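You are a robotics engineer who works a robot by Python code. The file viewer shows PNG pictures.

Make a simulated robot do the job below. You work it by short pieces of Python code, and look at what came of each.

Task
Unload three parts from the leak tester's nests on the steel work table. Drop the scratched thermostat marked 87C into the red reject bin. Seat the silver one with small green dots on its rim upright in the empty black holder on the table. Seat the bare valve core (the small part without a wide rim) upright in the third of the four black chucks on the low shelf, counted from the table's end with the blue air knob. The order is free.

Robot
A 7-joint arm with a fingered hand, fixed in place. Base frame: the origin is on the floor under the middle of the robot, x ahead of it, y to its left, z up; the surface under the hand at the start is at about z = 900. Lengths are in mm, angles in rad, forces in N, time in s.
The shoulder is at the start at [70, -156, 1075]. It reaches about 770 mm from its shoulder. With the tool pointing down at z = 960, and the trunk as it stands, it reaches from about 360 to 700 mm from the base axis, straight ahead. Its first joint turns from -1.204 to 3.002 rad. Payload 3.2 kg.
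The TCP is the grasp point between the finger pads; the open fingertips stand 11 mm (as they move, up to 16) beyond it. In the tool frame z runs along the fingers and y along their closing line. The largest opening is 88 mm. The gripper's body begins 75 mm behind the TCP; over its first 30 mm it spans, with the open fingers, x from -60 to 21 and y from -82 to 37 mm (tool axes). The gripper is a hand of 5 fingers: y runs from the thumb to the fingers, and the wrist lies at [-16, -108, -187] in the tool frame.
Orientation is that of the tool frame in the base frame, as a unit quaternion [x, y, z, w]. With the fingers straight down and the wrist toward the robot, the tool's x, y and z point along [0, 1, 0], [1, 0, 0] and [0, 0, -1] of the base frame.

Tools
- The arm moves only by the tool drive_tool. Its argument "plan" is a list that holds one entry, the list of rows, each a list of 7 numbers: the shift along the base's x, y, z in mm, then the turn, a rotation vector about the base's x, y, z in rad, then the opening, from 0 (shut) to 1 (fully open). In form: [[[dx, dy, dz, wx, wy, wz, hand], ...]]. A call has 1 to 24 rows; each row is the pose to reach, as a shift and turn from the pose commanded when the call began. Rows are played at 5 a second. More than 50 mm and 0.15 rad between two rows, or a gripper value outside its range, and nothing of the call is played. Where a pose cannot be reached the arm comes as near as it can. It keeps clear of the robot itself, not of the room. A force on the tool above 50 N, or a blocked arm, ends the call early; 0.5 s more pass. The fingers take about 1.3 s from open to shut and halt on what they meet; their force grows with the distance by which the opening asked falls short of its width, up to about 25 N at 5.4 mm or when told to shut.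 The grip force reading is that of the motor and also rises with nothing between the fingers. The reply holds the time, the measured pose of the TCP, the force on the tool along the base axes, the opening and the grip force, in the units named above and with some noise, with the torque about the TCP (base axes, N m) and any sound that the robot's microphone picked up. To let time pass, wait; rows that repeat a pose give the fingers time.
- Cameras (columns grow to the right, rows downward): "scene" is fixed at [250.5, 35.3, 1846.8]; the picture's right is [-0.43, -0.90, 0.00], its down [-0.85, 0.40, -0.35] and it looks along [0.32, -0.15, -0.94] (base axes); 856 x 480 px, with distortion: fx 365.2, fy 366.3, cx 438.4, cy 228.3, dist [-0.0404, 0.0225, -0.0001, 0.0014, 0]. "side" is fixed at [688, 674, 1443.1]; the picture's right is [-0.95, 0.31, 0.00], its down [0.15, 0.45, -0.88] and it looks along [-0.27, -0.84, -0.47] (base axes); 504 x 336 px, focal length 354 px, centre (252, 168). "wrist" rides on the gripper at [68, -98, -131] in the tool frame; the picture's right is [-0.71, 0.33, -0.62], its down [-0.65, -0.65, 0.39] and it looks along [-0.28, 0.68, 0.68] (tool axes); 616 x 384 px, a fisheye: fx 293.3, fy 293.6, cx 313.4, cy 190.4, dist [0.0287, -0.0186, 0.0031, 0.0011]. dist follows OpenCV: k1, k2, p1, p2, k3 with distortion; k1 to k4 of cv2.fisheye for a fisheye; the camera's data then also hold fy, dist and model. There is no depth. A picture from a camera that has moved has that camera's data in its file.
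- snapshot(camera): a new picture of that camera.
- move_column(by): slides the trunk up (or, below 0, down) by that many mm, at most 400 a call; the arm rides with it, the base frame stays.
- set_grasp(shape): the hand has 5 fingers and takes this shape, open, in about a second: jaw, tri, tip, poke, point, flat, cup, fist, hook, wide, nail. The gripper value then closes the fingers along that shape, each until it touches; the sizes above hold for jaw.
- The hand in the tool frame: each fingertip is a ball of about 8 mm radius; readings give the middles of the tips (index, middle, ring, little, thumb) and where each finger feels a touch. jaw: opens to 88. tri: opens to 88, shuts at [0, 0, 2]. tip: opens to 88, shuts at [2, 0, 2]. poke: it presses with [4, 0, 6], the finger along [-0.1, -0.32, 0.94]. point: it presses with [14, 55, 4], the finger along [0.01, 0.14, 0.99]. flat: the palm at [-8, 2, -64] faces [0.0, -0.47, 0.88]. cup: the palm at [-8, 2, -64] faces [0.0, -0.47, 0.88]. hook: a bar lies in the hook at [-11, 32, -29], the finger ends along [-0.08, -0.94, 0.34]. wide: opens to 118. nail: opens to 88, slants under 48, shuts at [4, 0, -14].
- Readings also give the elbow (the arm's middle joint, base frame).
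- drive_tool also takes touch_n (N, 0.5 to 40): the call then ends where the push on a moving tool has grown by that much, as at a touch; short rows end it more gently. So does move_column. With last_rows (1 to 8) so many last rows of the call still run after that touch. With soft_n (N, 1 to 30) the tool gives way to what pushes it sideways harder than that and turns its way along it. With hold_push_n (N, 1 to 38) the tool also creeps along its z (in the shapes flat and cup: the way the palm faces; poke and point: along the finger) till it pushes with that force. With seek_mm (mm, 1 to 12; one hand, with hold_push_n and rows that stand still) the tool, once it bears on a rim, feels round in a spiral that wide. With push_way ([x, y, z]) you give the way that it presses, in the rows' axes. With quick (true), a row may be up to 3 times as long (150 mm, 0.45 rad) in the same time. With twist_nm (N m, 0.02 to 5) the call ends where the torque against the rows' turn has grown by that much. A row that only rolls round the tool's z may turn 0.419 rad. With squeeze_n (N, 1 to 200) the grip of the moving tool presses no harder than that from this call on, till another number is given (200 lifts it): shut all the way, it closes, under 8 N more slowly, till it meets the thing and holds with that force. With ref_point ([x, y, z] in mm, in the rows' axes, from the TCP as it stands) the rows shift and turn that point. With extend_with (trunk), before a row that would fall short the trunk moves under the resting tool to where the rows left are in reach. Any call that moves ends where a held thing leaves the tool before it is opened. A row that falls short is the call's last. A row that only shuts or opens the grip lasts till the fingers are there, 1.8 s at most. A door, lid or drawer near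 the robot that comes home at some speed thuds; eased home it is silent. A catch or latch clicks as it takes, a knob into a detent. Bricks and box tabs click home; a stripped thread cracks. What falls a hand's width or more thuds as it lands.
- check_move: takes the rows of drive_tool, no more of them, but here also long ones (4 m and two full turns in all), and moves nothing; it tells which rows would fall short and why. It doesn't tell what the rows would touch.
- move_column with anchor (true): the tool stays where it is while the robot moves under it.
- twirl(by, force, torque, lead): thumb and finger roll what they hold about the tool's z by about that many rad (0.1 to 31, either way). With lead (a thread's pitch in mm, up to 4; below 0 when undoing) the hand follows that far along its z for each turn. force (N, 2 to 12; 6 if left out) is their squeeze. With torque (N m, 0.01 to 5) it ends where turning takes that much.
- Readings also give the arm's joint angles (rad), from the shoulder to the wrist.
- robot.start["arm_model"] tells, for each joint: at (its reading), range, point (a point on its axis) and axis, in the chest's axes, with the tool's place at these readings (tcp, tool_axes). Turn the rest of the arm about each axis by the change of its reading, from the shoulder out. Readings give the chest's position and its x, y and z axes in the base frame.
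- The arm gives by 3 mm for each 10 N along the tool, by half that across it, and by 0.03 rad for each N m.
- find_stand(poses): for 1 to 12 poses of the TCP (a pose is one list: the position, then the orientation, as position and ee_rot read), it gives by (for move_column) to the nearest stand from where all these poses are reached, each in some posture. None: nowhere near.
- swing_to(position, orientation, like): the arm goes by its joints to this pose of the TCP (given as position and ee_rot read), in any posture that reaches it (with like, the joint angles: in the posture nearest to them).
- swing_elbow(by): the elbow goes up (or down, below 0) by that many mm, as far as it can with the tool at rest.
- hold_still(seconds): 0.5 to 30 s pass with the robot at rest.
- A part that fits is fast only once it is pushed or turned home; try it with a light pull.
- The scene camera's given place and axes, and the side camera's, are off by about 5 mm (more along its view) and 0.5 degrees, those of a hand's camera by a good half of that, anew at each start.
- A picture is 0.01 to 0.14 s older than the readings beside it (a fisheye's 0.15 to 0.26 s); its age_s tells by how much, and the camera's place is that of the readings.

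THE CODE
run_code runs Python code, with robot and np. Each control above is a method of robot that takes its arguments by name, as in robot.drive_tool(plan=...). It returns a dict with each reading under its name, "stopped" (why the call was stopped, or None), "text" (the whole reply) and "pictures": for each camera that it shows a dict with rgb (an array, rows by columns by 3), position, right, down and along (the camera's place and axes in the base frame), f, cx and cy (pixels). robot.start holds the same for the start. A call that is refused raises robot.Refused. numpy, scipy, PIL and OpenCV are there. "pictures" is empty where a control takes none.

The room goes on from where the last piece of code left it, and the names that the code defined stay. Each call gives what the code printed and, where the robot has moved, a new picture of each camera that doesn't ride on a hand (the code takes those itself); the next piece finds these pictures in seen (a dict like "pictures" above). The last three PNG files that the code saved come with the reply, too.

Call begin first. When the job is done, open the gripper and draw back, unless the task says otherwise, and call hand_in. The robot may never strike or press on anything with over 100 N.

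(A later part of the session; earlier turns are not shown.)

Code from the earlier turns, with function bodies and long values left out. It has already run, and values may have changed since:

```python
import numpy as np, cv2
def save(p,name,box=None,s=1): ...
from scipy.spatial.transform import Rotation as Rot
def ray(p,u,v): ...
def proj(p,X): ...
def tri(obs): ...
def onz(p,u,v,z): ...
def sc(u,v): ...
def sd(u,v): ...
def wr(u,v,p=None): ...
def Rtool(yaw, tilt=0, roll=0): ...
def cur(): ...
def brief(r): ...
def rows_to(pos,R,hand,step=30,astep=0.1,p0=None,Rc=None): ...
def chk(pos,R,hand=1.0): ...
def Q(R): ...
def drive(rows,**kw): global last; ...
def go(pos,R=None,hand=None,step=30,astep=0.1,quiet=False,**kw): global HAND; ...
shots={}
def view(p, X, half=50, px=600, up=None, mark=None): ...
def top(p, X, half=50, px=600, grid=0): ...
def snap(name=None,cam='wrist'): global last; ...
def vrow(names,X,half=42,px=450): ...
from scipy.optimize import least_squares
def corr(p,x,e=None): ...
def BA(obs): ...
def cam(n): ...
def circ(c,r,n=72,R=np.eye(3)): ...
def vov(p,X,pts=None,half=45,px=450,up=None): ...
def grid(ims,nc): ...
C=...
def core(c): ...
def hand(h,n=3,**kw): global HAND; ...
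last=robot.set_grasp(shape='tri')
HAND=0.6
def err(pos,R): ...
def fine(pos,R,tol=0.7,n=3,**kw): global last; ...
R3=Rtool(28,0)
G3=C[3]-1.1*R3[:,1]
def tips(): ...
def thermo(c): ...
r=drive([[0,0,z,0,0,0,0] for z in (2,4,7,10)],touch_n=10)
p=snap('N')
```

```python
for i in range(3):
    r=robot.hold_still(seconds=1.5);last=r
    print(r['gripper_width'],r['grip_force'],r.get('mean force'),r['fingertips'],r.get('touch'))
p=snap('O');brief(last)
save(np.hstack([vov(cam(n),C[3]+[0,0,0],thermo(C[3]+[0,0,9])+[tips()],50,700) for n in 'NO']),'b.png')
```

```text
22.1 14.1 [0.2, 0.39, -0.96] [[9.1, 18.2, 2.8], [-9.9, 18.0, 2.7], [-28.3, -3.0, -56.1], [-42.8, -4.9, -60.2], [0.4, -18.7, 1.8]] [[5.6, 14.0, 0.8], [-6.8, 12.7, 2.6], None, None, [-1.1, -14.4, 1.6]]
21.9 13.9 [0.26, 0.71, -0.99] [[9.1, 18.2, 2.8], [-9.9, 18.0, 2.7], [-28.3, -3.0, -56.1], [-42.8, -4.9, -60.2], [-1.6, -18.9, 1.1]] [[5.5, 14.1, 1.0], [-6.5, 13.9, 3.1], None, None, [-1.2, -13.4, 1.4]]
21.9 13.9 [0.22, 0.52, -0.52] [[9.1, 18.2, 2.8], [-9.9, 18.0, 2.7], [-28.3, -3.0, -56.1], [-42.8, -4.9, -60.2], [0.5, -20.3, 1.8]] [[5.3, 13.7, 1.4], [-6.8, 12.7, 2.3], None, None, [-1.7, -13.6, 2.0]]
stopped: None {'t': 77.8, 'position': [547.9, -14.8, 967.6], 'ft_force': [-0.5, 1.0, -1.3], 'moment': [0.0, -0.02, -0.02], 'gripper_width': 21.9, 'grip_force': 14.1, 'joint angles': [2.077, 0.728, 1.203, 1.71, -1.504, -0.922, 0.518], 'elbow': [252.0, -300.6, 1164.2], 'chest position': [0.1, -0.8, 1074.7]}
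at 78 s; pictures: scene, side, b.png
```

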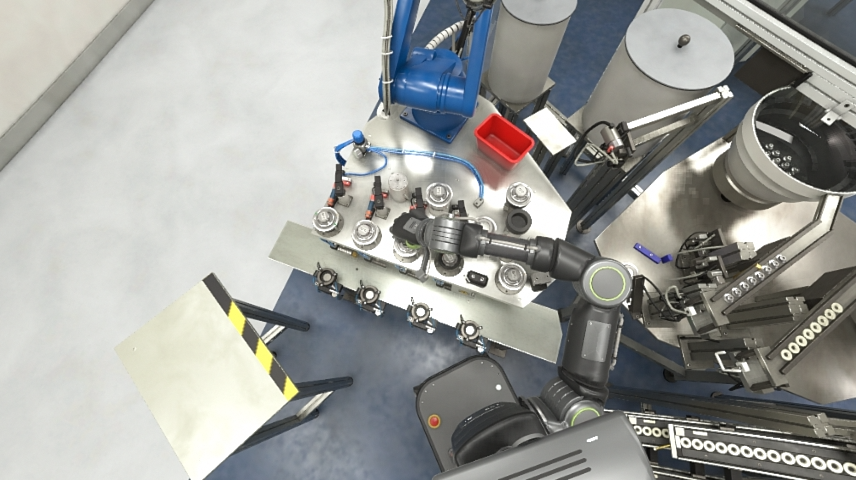

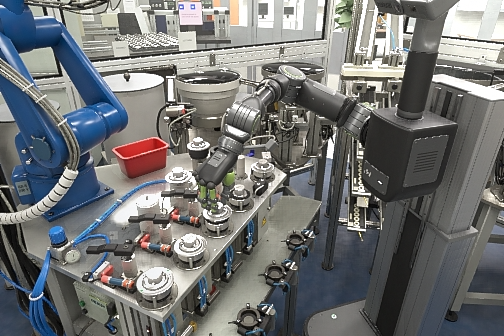

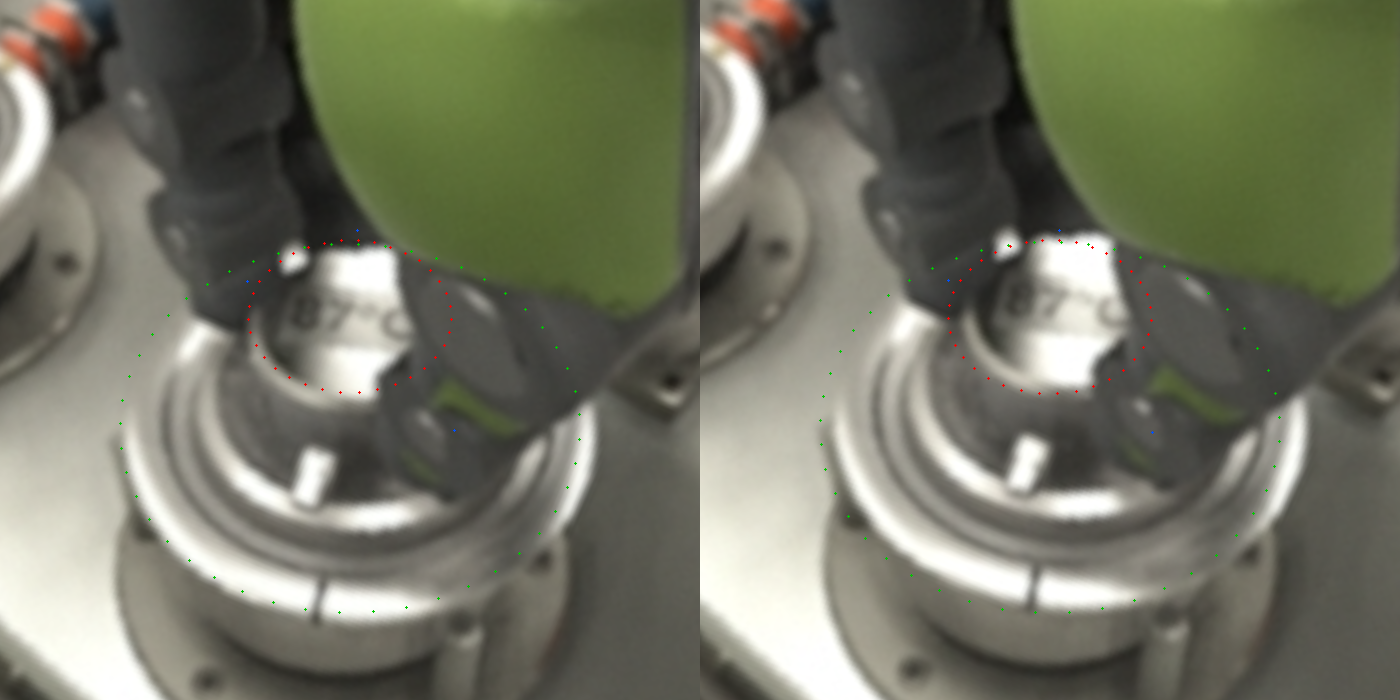

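```python
r=drive([[0,0,z,0,0,0,0] for z in (5,10,16,24,32,40,50,60,72,85)],touch_n=8);brief(r)
p=snap('P');brief(last)
s=robot.snapshot(camera='side')['pictures']['side'];shots['Ps']=s
X=cur()[0]
save(p,'a.png',None,2)
save(np.hstack([vov(s,X+[0,0,-20],None,70,700),vov(cam('P'),X+[0,0,-20],None,55,700)]),'b.png')
```

```text
stopped: None {'t': 81.7, 'position': [548.7, -12.9, 1054.6], 'ft_force': [0.2, 0.2, -1.0], 'moment': [0.0, 0.0, 0.01], 'gripper_width': 21.4, 'grip_force': 14.1, 'joint angles': [2.173, 0.668, 1.311, 1.562, -1.349, -1.108, 0.41], 'elbow': [248.6, -292.2, 1191.1], 'chest position': [0.4, 0.0, 1075.8]}
stopped: None {'t': 82.3, 'position': [548.7, -12.9, 1054.5], 'ft_force': [-0.1, 0.5, -1.1], 'moment': [-0.02, 0.01, 0.03], 'gripper_width': 21.4, 'grip_force': 14.2, 'joint angles': [2.173, 0.668, 1.311, 1.562, -1.349, -1.107, 0.41], 'elbow': [248.6, -292.2, 1191.1], 'chest position': [0.4, 0.0, 1075.8]}
at 82 s; pictures: scene, side, a.png, b.png
```

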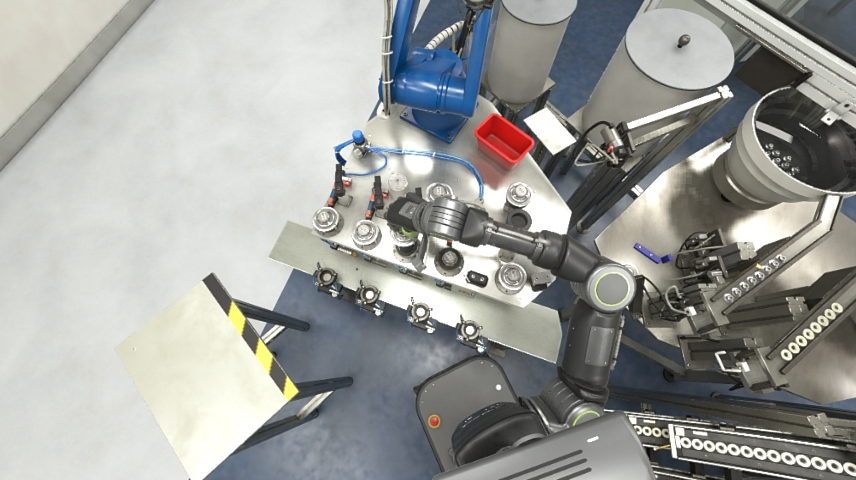

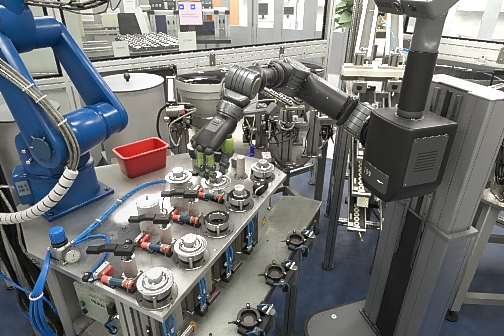

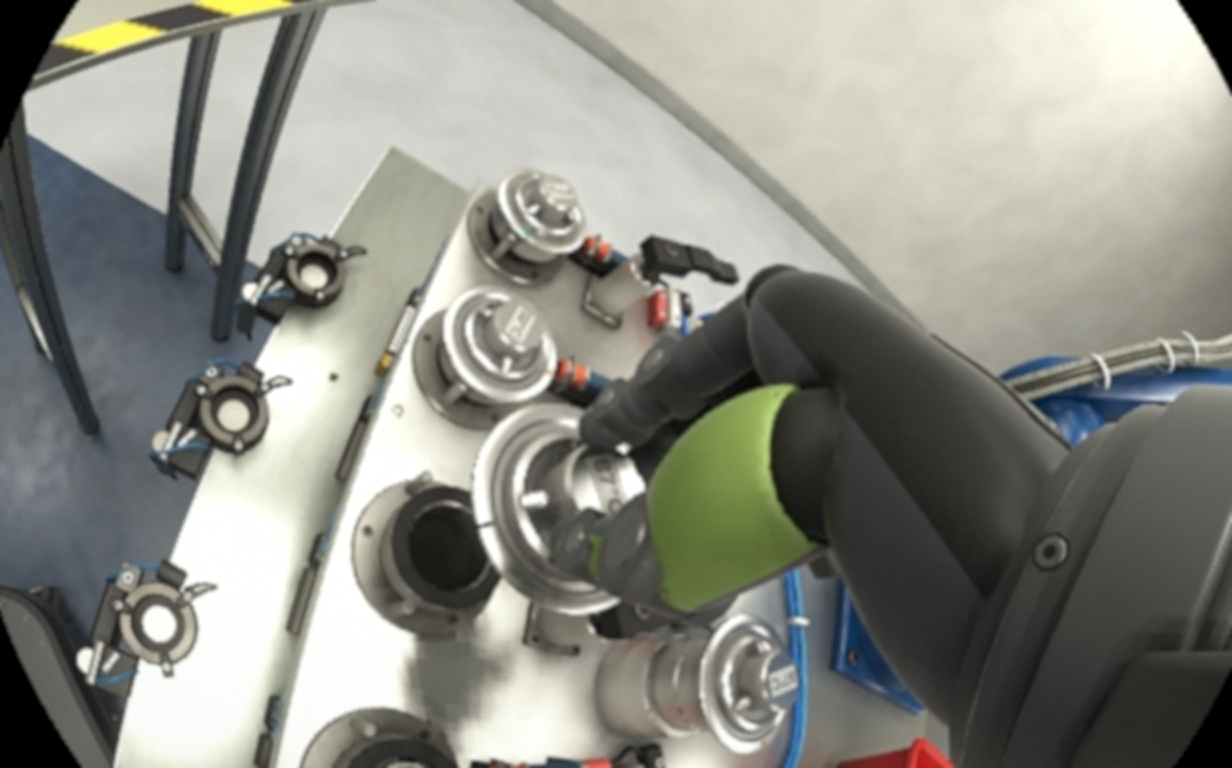

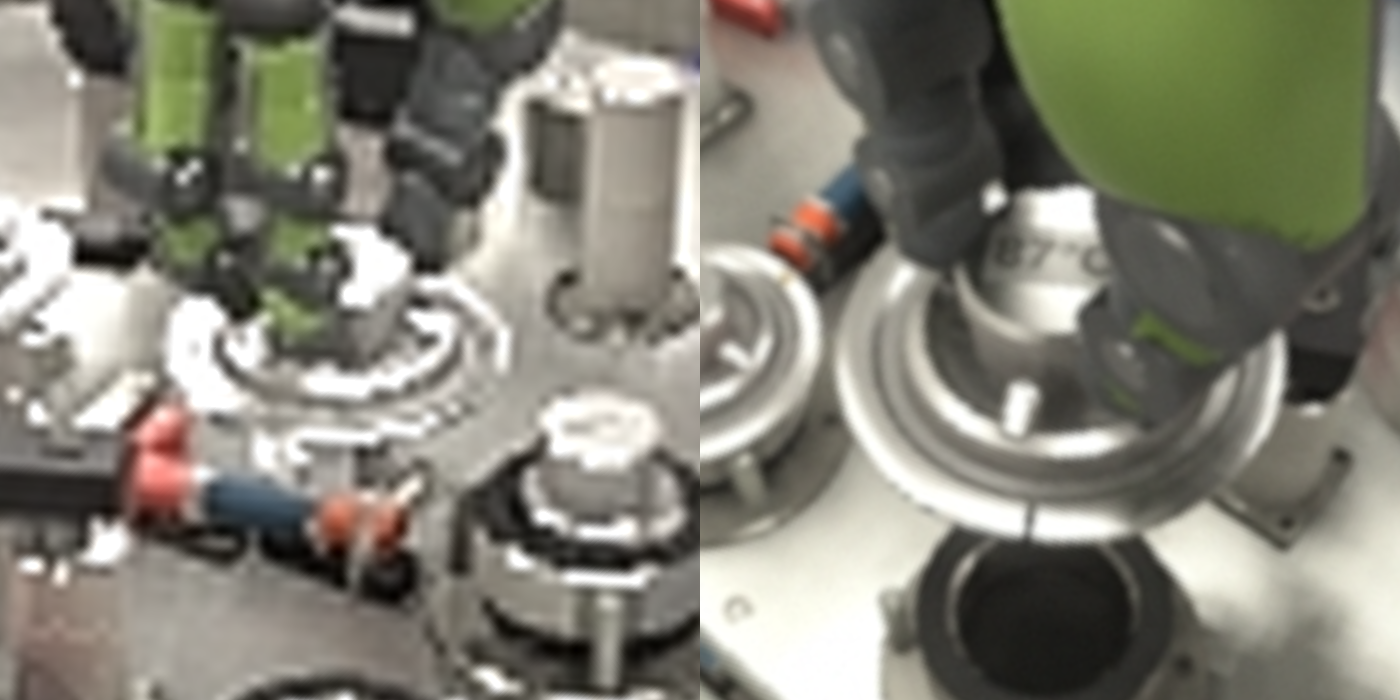

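```python
r=drive([[0,0,z,0,0,0,0] for z in (8,20,35,50,62,70)]);brief(r)
p=snap('Q');brief(last);print(last['fingertips'],last['touch'])
s=robot.snapshot(camera='side')['pictures']['side'];shots['Qs']=s
X=cur()[0]
save(grid([cv2.resize(shots[n]['rgb'][180:320,220:360],None,fx=4,fy=4,interpolation=cv2.INTER_CUBIC) for n in 'MOPQ'],2),'a.png')
save(vov(s,X+[0,0,-20],[circ(X+[0,0,-21],34.5,36),circ(X+[0,0,-46],17,24)],70,700),'b.png')
```

```text
stopped: None {'t': 83.9, 'position': [545.3, -13.3, 1123.2], 'ft_force': [-0.3, 0.0, -1.0], 'moment': [0.01, -0.02, 0.01], 'gripper_width': 21.4, 'grip_force': 13.9, 'joint angles': [2.246, 0.586, 1.388, 1.381, -1.251, -1.262, 0.326], 'elbow': [246.5, -269.3, 1209.1], 'chest position': [2.2, -1.4, 1073.9]}
stopped: None {'t': 84.5, 'position': [545.4, -13.3, 1122.9], 'ft_force': [-1.2, 0.9, -0.1], 'moment': [0.06, 0.02, 0.01], 'gripper_width': 21.4, 'grip_force': 14.0, 'joint angles': [2.246, 0.586, 1.388, 1.382, -1.253, -1.26, 0.328], 'elbow': [246.5, -269.3, 1209.1], 'chest position': [2.2, -1.4, 1073.9]}
[[9.1, 18.2, 2.8], [-9.9, 18.0, 2.7], [-28.3, -3.0, -56.1], [-42.8, -4.9, -60.2], [0.5, -20.3, 1.8]] [[6.2, 14.5, 1.3], [-6.7, 13.6, 3.6], None, None, [-1.0, -14.2, 1.6]]
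at 84 s; pictures: scene, side, a.png, b.png
```

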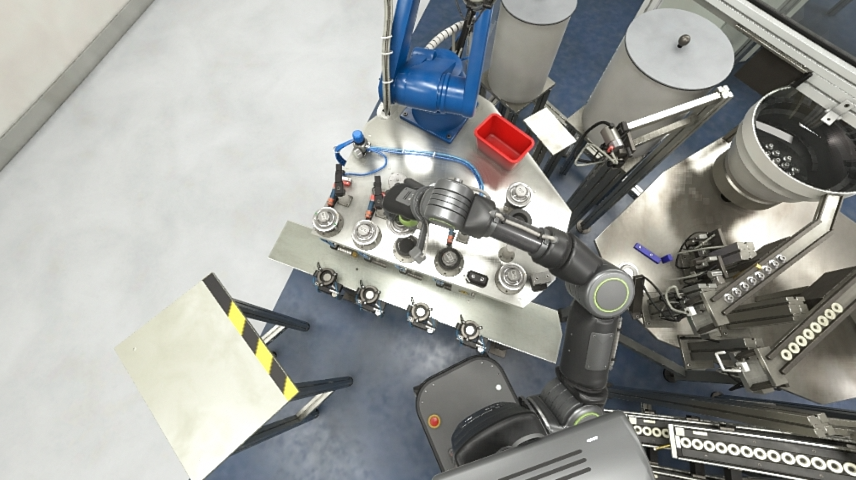

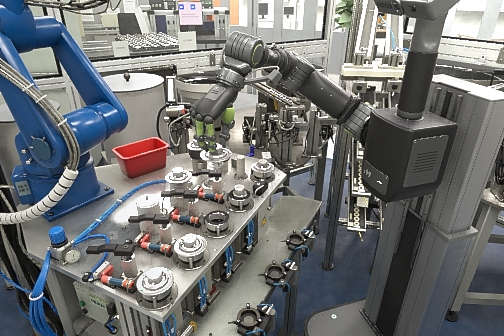

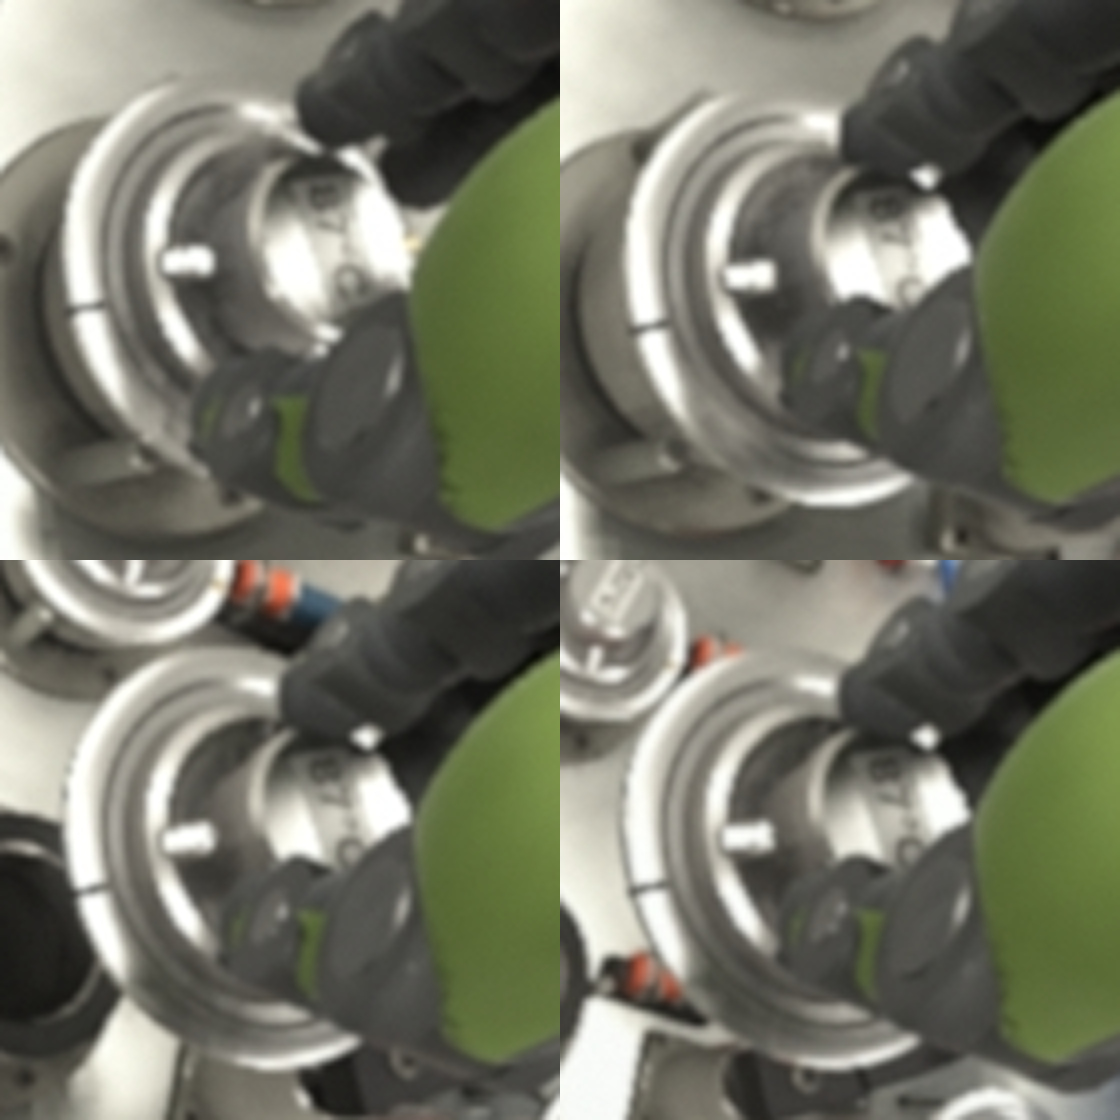

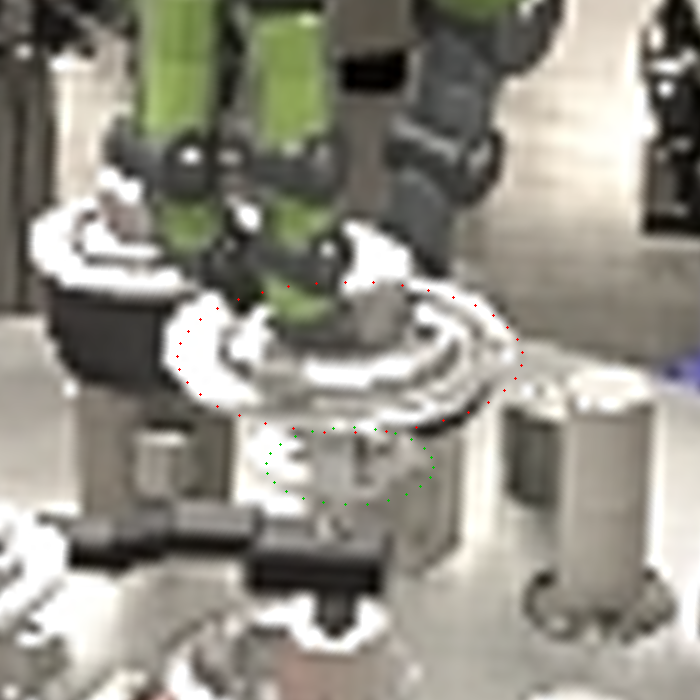

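```python
RB=Rtool(0,18)
# part centre in tool frame about (0,0,22)
def tcp_for(Xpart,R,loc): return np.array(Xpart,float)-R@np.array(loc,float)
TB=tcp_for([697,-381.3,965],RB,[0,0,22]);print(TB)
print(robot.find_stand(poses=[[*TB,*Q(RB)],[*(TB+[0,0,110]),*Q(RB)]])['text'])
go([560,-200,1125],Rtool(10,5),step=18,astep=0.05)
chk(TB+[0,0,110],RB,0.0)
go(TB+[0,0,110],RB,step=18,astep=0.05)
p=snap('R');brief(last)
save(p,'a.png',None,2)
```

```text
[ 690.20162612 -381.3         985.92324336]
by: 100.0
stopped: None {'t': 87.1, 'position': [562.0, -201.6, 1126.0], 'ft_force': [-0.1, 0.2, -0.7], 'moment': [-0.01, 0.03, -0.01], 'gripper_width': 21.4, 'grip_force': 13.9, 'joint angles': [2.358, 0.99, 1.255, 1.491, -1.408, -1.258, 0.326], 'elbow': [189.3, -347.6, 1182.0], 'chest position': [-0.0, -1.8, 1075.6]}
every row is in reach
fingertips at the last pose, as now bent (base frame): [[708.0, -371.0, 1098.0], [708.0, -390.0, 1098.0], [670.0, -408.0, 1147.0], [667.0, -422.0, 1150.0], [672.0, -380.0, 1087.0]]
stopped: None {'t': 90.4, 'position': [687.7, -380.2, 1093.4], 'ft_force': [0.4, -0.5, -1.3], 'moment': [-0.02, 0.02, -0.03], 'gripper_width': 25.7, 'grip_force': 14.6, 'joint angles': [2.026, 0.805, 1.286, 0.656, -1.246, -0.897, -0.204], 'elbow': [244.7, -316.4, 1151.1], 'chest position': [0.3, -2.0, 1075.6]}
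stopped: None {'t': 91.0, 'position': [687.6, -380.6, 1093.4], 'ft_force': [0.8, 0.0, -0.7], 'moment': [0.0, 0.0, 0.02], 'gripper_width': 25.7, 'grip_force': 14.1, 'joint angles': [2.026, 0.805, 1.286, 0.656, -1.246, -0.897, -0.204], 'elbow': [244.7, -316.4, 1151.1], 'chest position': [0.4, -2.1, 1075.6]}
at 91 s; pictures: scene, side, a.png
```

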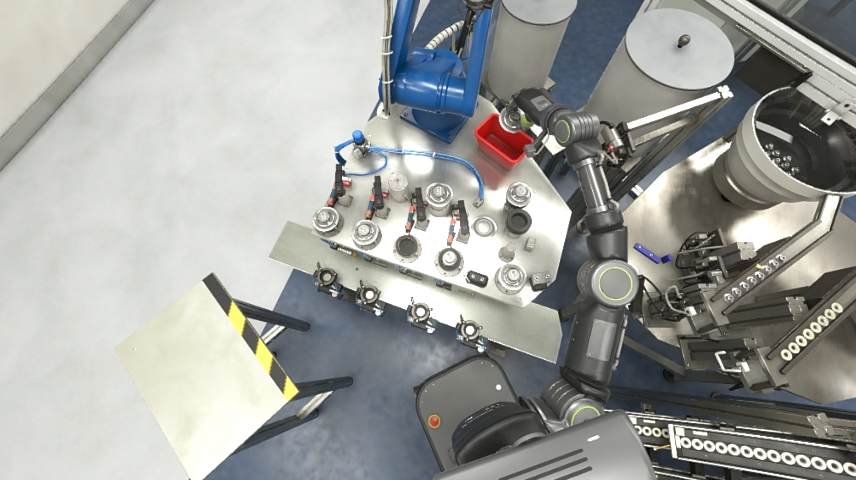

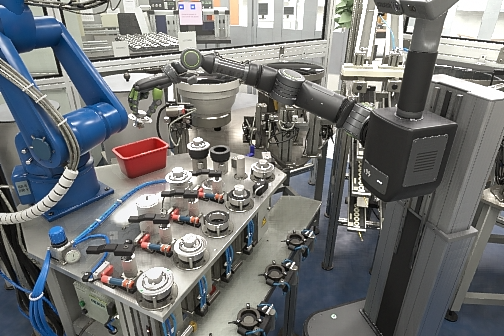

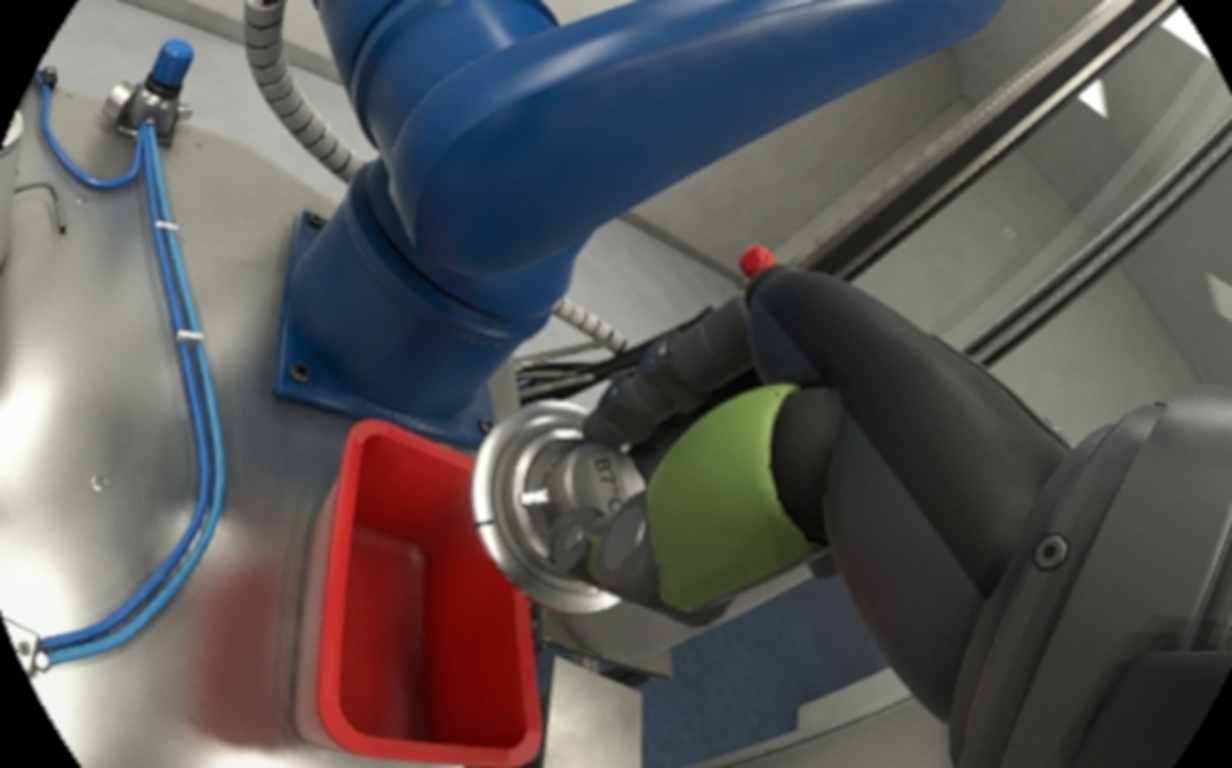

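```python
print(last['fingertips'],last['touch'])
save(top(cam('R'),[704,-378.5,985],100,600,20),'a.png')
chk(TB,RB,0.0)
go(TB+[0,0,65],RB,step=12,touch_n=4)
p=snap('S');brief(last)
save(top(cam('S'),[704,-378.5,985],100,600,20),'b.png')
```

```text
[[8.1, 18.2, 2.5], [-9.8, 17.3, 2.5], [-28.3, -3.0, -56.1], [-42.8, -4.9, -60.2], [0.5, -20.3, 1.8]] [[6.9, 14.1, 2.0], [-7.4, 13.1, 3.5], None, None, [-1.1, -13.7, 2.0]]
every row is in reach
fingertips at the last pose, as now bent (base frame): [[710.0, -373.0, 991.0], [711.0, -391.0, 991.0], [673.0, -409.0, 1040.0], [670.0, -423.0, 1043.0], [674.0, -381.0, 979.0]]
stopped: None {'t': 93.2, 'position': [692.7, -380.0, 1050.8], 'ft_force': [0.4, 0.9, -1.4], 'moment': [0.01, 0.03, 0.01], 'gripper_width': 21.4, 'grip_force': 14.6, 'joint angles': [1.923, 0.862, 1.353, 0.737, -1.299, -0.822, -0.187], 'elbow': [245.8, -325.9, 1133.9], 'chest position': [0.5, -2.1, 1076.0]}
stopped: None {'t': 93.8, 'position': [692.3, -380.4, 1051.0], 'ft_force': [-0.3, 0.5, -1.1], 'moment': [0.01, 0.04, -0.01], 'gripper_width': 21.4, 'grip_force': 13.7, 'joint angles': [1.925, 0.864, 1.353, 0.738, -1.3, -0.824, -0.187], 'elbow': [244.4, -326.7, 1133.9], 'chest position': [0.4, -2.1, 1076.0]}
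at 94 s; pictures: scene, side, a.png, b.png
```

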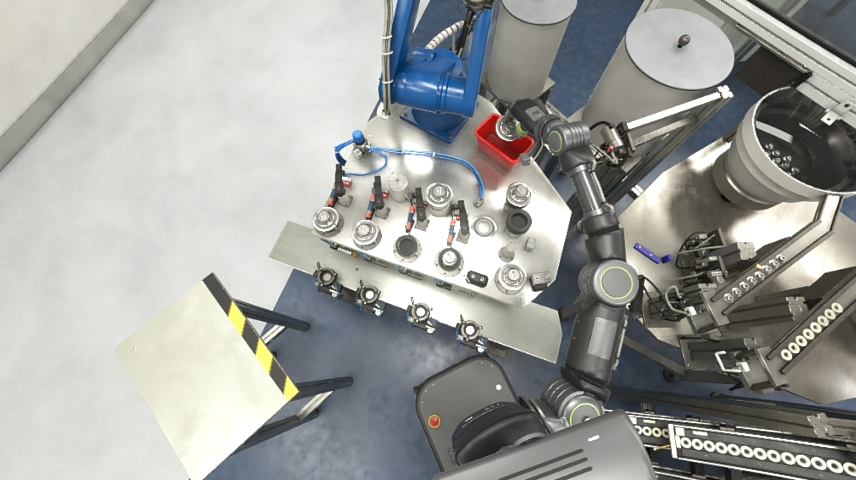

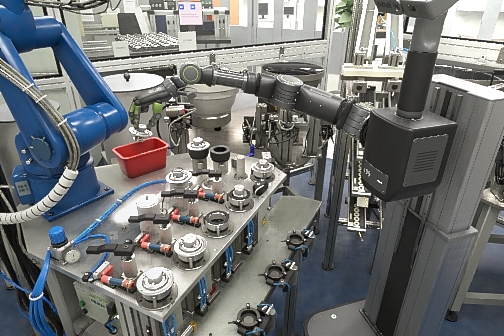

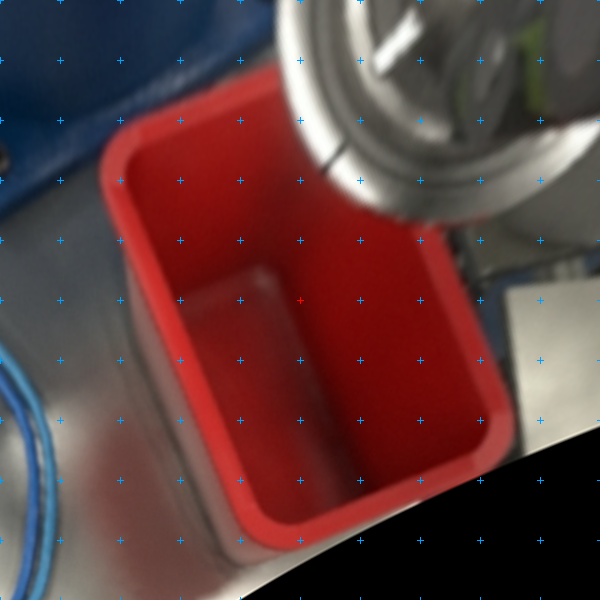

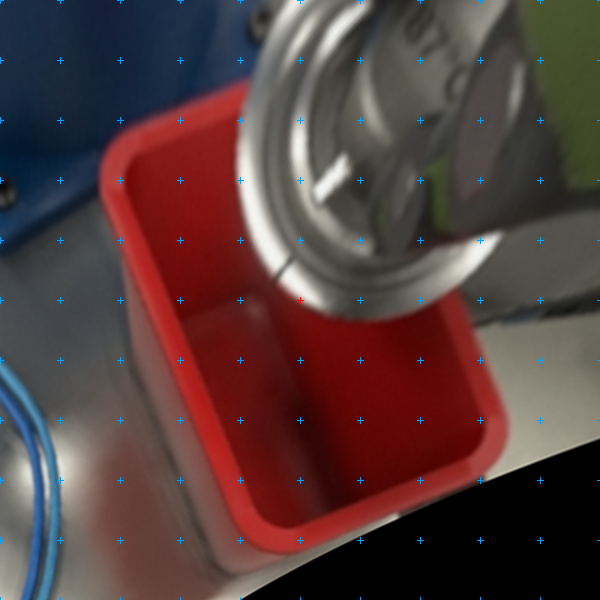

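```python
r=go(TB+[1,-1,2],RB,step=8,touch_n=4)
p=snap('T');brief(last)
save(p,'a.png',None,2)
```

```text
stopped: None {'t': 96.8, 'position': [692.5, -382.9, 988.4], 'ft_force': [0.1, 0.5, -0.3], 'moment': [-0.01, -0.03, 0.02], 'gripper_width': 21.3, 'grip_force': 14.1, 'joint angles': [1.84, 0.949, 1.295, 0.874, -1.292, -0.672, -0.15], 'elbow': [235.6, -343.3, 1108.6], 'chest position': [0.4, -2.1, 1076.0]}
stopped: None {'t': 97.4, 'position': [692.4, -383.1, 988.7], 'ft_force': [0.1, 0.3, -1.1], 'moment': [0.01, 0.02, 0.04], 'gripper_width': 21.3, 'grip_force': 14.0, 'joint angles': [1.841, 0.949, 1.295, 0.874, -1.292, -0.672, -0.15], 'elbow': [235.6, -343.3, 1108.6], 'chest position': [0.4, -2.2, 1076.0]}
at 97 s; pictures: scene, side, a.png
```

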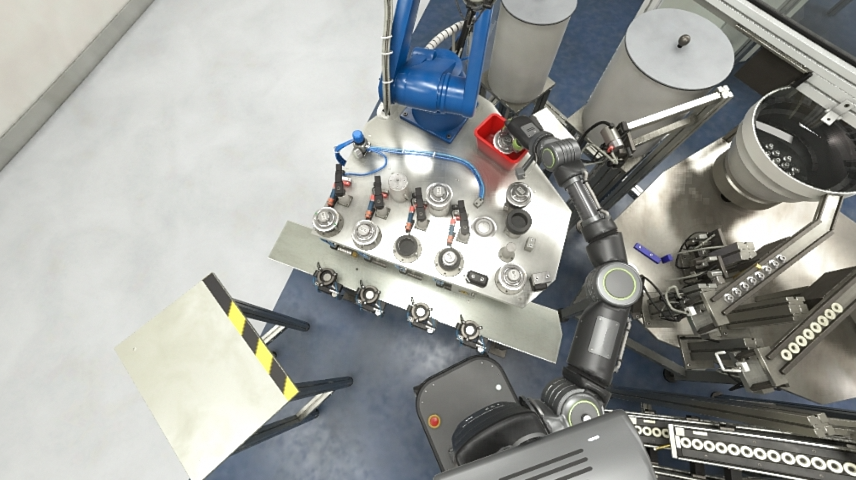

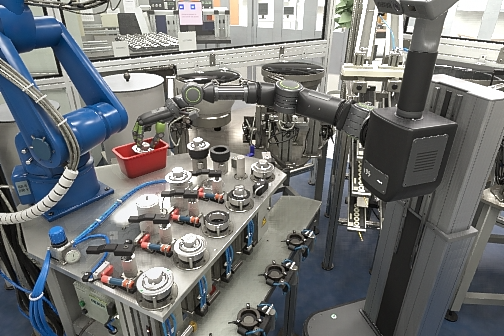

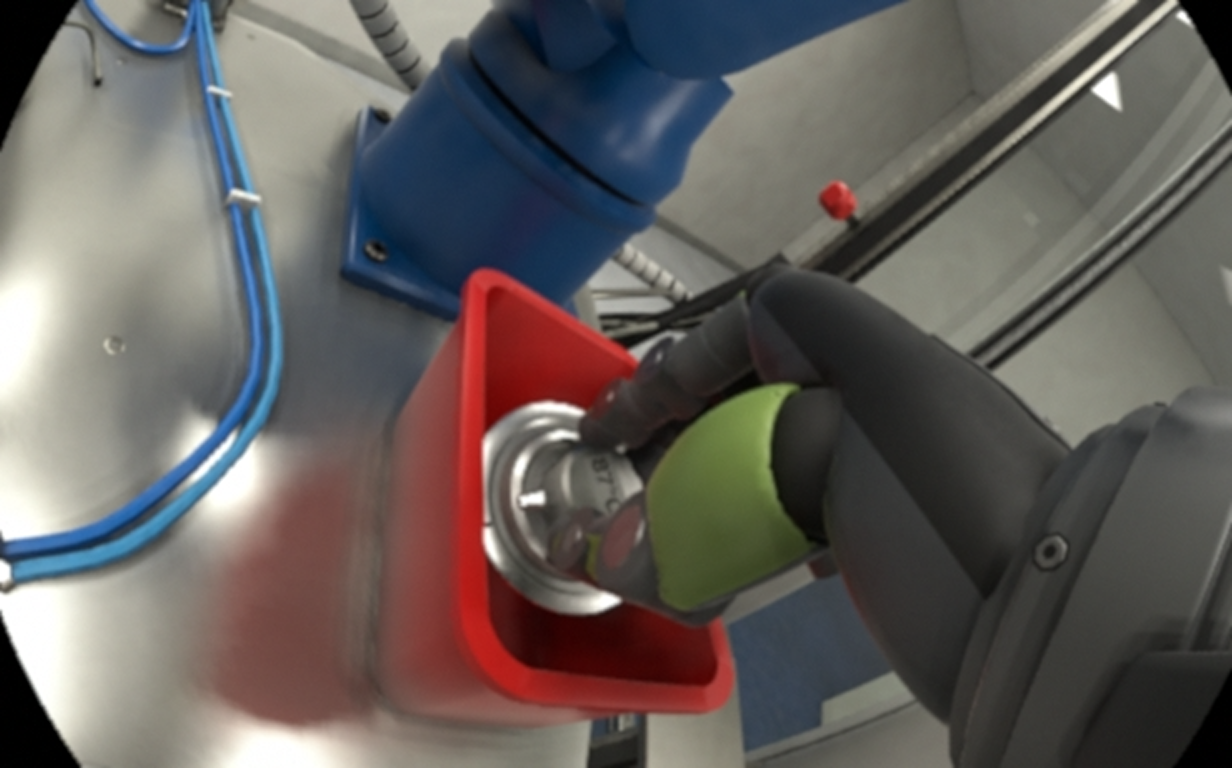

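```python
r=hand(0.45,4);print(r['text'])
go(TB+[0,0,110],RB,step=20)
p=snap('U');brief(last)
save(p,'a.png',None,2)
```

```text
t: 99.3
position: [692.4, -381.9, 988.5]
ee_rot: [0.698, 0.699, 0.112, 0.109]
ft_force: [-0.1, -0.7, -0.2]
mean force: [0.15, 0.12, -0.17]
moment: [-0.01, -0.02, -0.01]
gripper_width: 38.0
grip_force: 0.1
shape: tri
fingertips: [[9.2, 25.7, 2.8], [-9.8, 26.5, 3.8], [-27.8, -3.7, -47.9], [-41.8, -6.7, -53.2], [0.1, -27.6, 2.1]]
joint angles: [1.841, 0.949, 1.295, 0.873, -1.292, -0.672, -0.15]
elbow: [235.6, -343.3, 1108.6]
joints allow a turn about the tool's z of: [1.396, -0.349]
trunk travel left (down, up): [-700.0, 140.0]
chest position: [0.2, -2.1, 1076.0]
chest axes: [[1.0, 0.0, -0.001], [0.0, 1.0, 0.0018], [0.001, -0.0018, 1.0]]
stopped: None {'t': 101.0, 'position': [689.9, -383.5, 1096.6], 'ft_force': [0.5, -0.3, -0.6], 'moment': [0.03, 0.0, 0.03], 'gripper_width': 38.0, 'grip_force': 0.1, 'joint angles': [2.016, 0.782, 1.304, 0.602, -1.234, -0.911, -0.25], 'elbow': [252.3, -311.6, 1150.2], 'chest position': [0.1, -2.0, 1076.0]}
stopped: None {'t': 101.6, 'position': [690.4, -383.4, 1096.2], 'ft_force': [-0.6, -0.4, -0.6], 'moment': [0.01, 0.02, -0.01], 'gripper_width': 38.0, 'grip_force': 0.0, 'joint angles': [2.014, 0.78, 1.306, 0.6, -1.232, -0.911, -0.25], 'elbow': [252.3, -311.6, 1150.2], 'chest position': [0.2, -2.0, 1076.0]}
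at 102 s; pictures: scene, side, a.png
```

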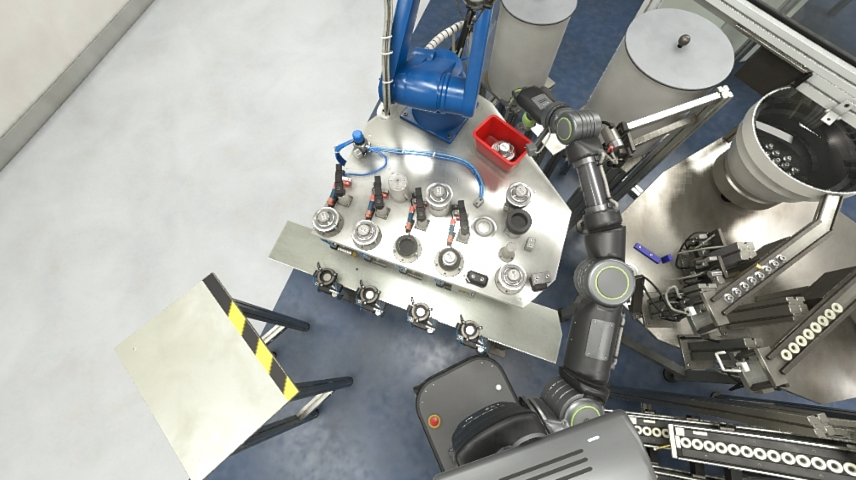

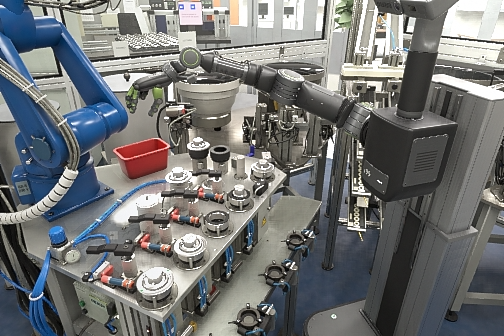

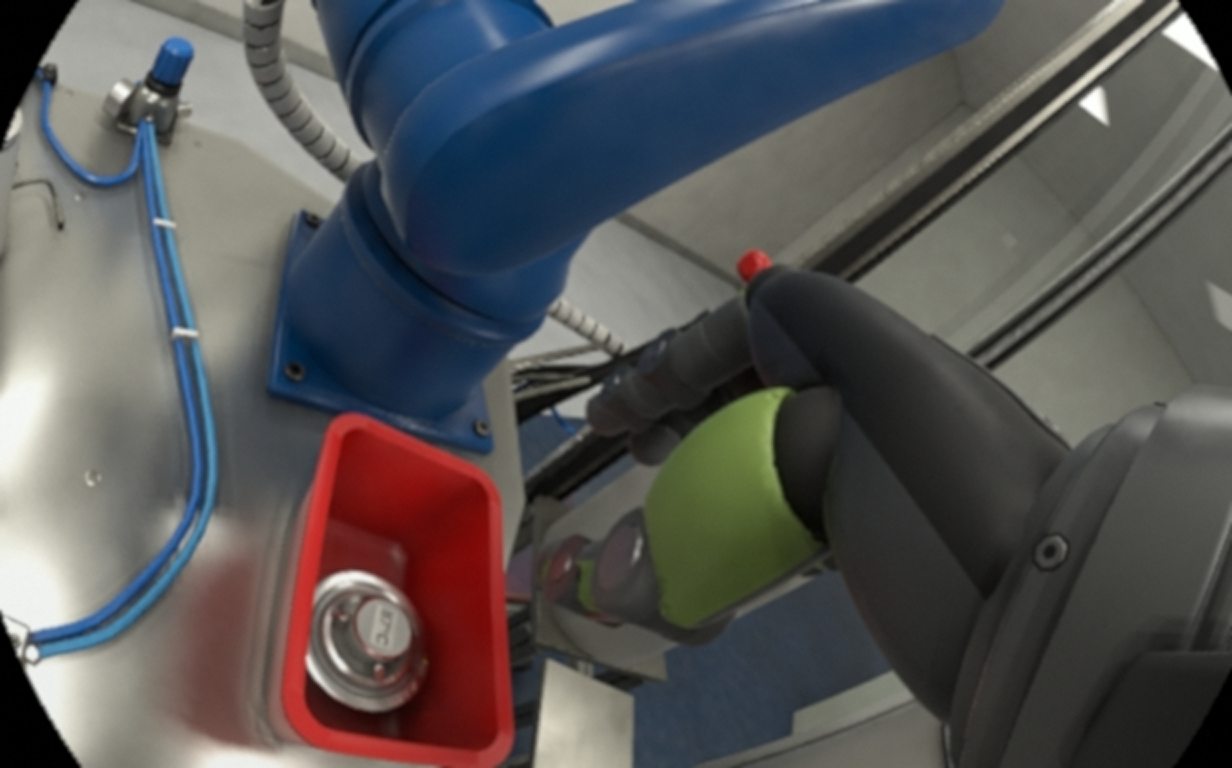

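```python
save(np.hstack([top(cam('R'),[704,-378.5,985],100,600,20),top(cam('U'),[704,-378.5,985],100,600,20)]),'a.png')
go([560,-200,1120],Rtool(10,5))
AM=robot.start['arm_model']
def FK(q,chest=np.array([0.5,-1.2,1075.])):
    T=np.eye(3);t=np.zeros(3);P=[]
    for i in range(7):
        a=np.array(AM['axis'][i]);a=a/np.linalg.norm(a);pt=np.array(AM['point'][i])
        P.append(T@pt+t+chest)
        Ri=Rot.from_rotvec(a*(q[i]-AM['at'][i])).as_matrix()
        t=T@(pt-Ri@pt)+t;T=T@Ri
    return T@np.array(AM['tcp'])+t+chest,T@np.array(AM['tool_axes']).T,np.array(P)
pp,RR,PP=FK(last['joint angles']);print(pp,last['position'],PP[3],last['elbow'])
lo,hi=np.array(AM['range']).T
def IK(pos,R,q0,cz=1075.,wq=0.5):
    ch=np.array([0.5,-1.2,cz]);q0=np.clip(q0,lo+0.051,hi-0.051)
    def f(q):
        p,Rm,_=FK(q,ch);return np.r_[p-pos,200*Rot.from_matrix(Rm@R.T).as_rotvec(),wq*(q-q0)]
    s=least_squares(f,q0,bounds=(lo+0.05,hi-0.05));return s.x,np.linalg.norm(s.fun[:6])
def Rlean(alpha,beta,head):
    # up-direction u in tool frame from tilt alpha (about x) and roll beta (about y); yaw so the wrist->TCP heading is head
    R=Rtool(0,alpha)@Rot.from_euler('y',beta,degrees=True).as_matrix()
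    v=-R@np.array([-16,-108,-187.]);h=np.degrees(np.arctan2(v[1],v[0]))
    return Rot.from_euler('z',head-h,degrees=True).as_matrix()@R
qE=np.array([1.876,0.178,1.211,1.004,-1.965,-0.351,0.862])
for al in (0,4,8):
  for be in (-50,-45,-40,-35,-30,30,35,40,45,50):
    R=Rlean(al,be,26);pos=np.array([707.7,153.7,957])
    q,e=IK(pos,R,qE)
    print(al,be,'up',(R.T@[0,0,1]).round(2),'yaw_y',round(np.degrees(np.arctan2(R[1,1],R[0,1]))),round(e,1),q.round(2),'cam',(pos+R@[68,-98,-131]).round(),robot.find_stand(poses=[[*pos,*Q(R)]])['text'])
```

```text
stopped: None {'t': 103.8, 'position': [557.8, -199.0, 1120.2], 'ft_force': [0.1, 0.0, -0.4], 'moment': [0.02, 0.0, 0.01], 'gripper_width': 38.0, 'grip_force': 0.0, 'joint angles': [2.334, 1.021, 1.285, 1.538, -1.438, -1.258, 0.351], 'elbow': [188.6, -352.6, 1175.0], 'chest position': [-0.1, -1.9, 1075.7]}
[ 557.32664616 -197.01442435 1122.23125455] [557.8, -199.0, 1120.2] [ 186.17216759 -352.9076543  1175.71350374] [188.6, -352.6, 1175.0]
0 -50 up [-0.77  0.   -0.64] yaw_y 77 0.0 [ 1.7  -0.08  1.33  0.69 -1.65 -0.52 -0.68] cam [545.  91. 989.] by: None
0 -45 up [-0.71  0.   -0.71] yaw_y 74 0.0 [ 1.66 -0.17  1.45  0.52 -1.6  -0.62 -0.79] cam [ 546.   98. 1002.] by: None
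0 -40 up [-0.64  0.   -0.77] yaw_y 71 2.6 [ 1.64 -0.34  1.58  0.21 -1.56 -0.71 -0.93] cam [ 547.  105. 1014.] by: None
0 -35 up [-0.57  0.   -0.82] yaw_y 67 10.1 [ 1.65 -0.34  1.59  0.21 -1.58 -0.75 -0.83] cam [ 549.  114. 1025.] by: None
0 -30 up [-0.5   0.   -0.87] yaw_y 62 17.2 [ 1.65 -0.34  1.59  0.21 -1.59 -0.78 -0.71] cam [ 552.  124. 1036.] by: None
0 30 up [ 0.5   0.   -0.87] yaw_y -19 2.8 [ 1.65 -0.34  1.45  0.21 -1.69 -0.84  1.15] cam [ 613.  179. 1104.] by: None
0 35 up [ 0.57  0.   -0.82] yaw_y -22 0.0 [ 1.69 -0.18  1.34  0.51 -1.73 -0.79  1.45] cam [ 610.  173. 1103.] by: None
0 40 up [ 0.64  0.   -0.77] yaw_y -25 0.0 [ 1.71 -0.09  1.29  0.69 -1.83 -0.73  1.7 ] cam [ 605.  166. 1101.] by: None
0 45 up [ 0.71  0.   -0.71] yaw_y -27 0.0 [ 1.71 -0.02  1.29  0.81 -1.97 -0.69  1.92] cam [ 600.  159. 1098.] by: None
0 50 up [ 0.77  0.   -0.64] yaw_y -29 0.0 [ 1.66  0.03  1.35  0.9  -2.17 -0.67  2.1 ] cam [ 595.  151. 1093.] by: 0.0
4 -50 up [-0.76  0.07 -0.64] yaw_y 75 0.0 [ 1.74 -0.05  1.22  0.78 -1.71 -0.43 -0.45] cam [542.  95. 982.] by: None
4 -45 up [-0.71  0.07 -0.71] yaw_y 72 0.0 [ 1.69 -0.1   1.35  0.65 -1.65 -0.54 -0.57] cam [542. 102. 995.] by: None
4 -40 up [-0.64  0.07 -0.76] yaw_y 68 0.0 [ 1.66 -0.2   1.45  0.47 -1.61 -0.63 -0.66] cam [ 543.  109. 1007.] by: None
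4 -35 up [-0.57  0.07 -0.82] yaw_y 64 3.3 [ 1.64 -0.34  1.57  0.21 -1.58 -0.71 -0.75] cam [ 545.  118. 1018.] by: None
4 -30 up [-0.5   0.07 -0.86] yaw_y 60 9.8 [ 1.65 -0.34  1.57  0.21 -1.59 -0.74 -0.63] cam [ 548.  127. 1029.] by: None
4 30 up [ 0.5   0.07 -0.86] yaw_y -16 0.0 [ 1.69 -0.2   1.36  0.46 -1.72 -0.78  1.27] cam [ 602.  177. 1097.] by: None
4 35 up [ 0.57  0.07 -0.82] yaw_y -20 0.0 [ 1.71 -0.11  1.3   0.65 -1.8  -0.73  1.53] cam [ 599.  172. 1096.] by: None
4 40 up [ 0.64  0.07 -0.76] yaw_y -23 0.0 [ 1.72 -0.05  1.28  0.77 -1.92 -0.68  1.75] cam [ 596.  165. 1094.] by: None
4 45 up [ 0.71  0.07 -0.71] yaw_y -25 0.0 [ 1.69  0.01  1.31  0.87 -2.1  -0.66  1.95] cam [ 591.  159. 1091.] by: 0.0
4 50 up [ 0.76  0.07 -0.64] yaw_y -27 0.0 [ 1.63  0.06  1.39  0.94 -2.31 -0.67  2.12] cam [ 586.  152. 1086.] by: 0.0
8 -50 up [-0.76  0.14 -0.64] yaw_y 73 0.0 [ 1.81 -0.05  1.07  0.85 -1.8  -0.33 -0.16] cam [540. 100. 975.] by: 0.0
8 -45 up [-0.7   0.14 -0.7 ] yaw_y 70 0.0 [ 1.74 -0.06  1.23  0.75 -1.72 -0.45 -0.33] cam [540. 106. 987.] by: None
8 -40 up [-0.64  0.14 -0.76] yaw_y 66 0.0 [ 1.7  -0.11  1.34  0.63 -1.66 -0.55 -0.41] cam [541. 113. 999.] by: None
8 -35 up [-0.57  0.14 -0.81] yaw_y 62 0.0 [ 1.66 -0.2   1.44  0.46 -1.62 -0.63 -0.48] cam [ 542.  121. 1011.] by: None
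8 -30 up [-0.5   0.14 -0.86] yaw_y 57 2.3 [ 1.64 -0.34  1.55  0.21 -1.59 -0.7  -0.56] cam [ 545.  130. 1022.] by: None
8 30 up [ 0.5   0.14 -0.86] yaw_y -14 0.0 [ 1.71 -0.12  1.29  0.63 -1.79 -0.71  1.37] cam [ 592.  176. 1089.] by: None
8 35 up [ 0.57  0.14 -0.81] yaw_y -17 0.0 [ 1.72 -0.06  1.27  0.75 -1.9  -0.67  1.6 ] cam [ 590.  170. 1088.] by: None
8 40 up [ 0.64  0.14 -0.76] yaw_y -21 0.0 [ 1.71 -0.01  1.28  0.84 -2.05 -0.65  1.81] cam [ 587.  165. 1086.] by: 0.0
8 45 up [ 0.7   0.14 -0.7 ] yaw_y -23 0.0 [ 1.66  0.04  1.35  0.92 -2.25 -0.65  1.98] cam [ 583.  159. 1083.] by: 0.0
8 50 up [ 0.76  0.14 -0.64] yaw_y -26 0.0 [ 1.59  0.09  1.45  0.98 -2.45 -0.66  2.12] cam [ 579.  153. 1078.] by: 0.0
at 104 s; pictures: scene, side, a.png
```

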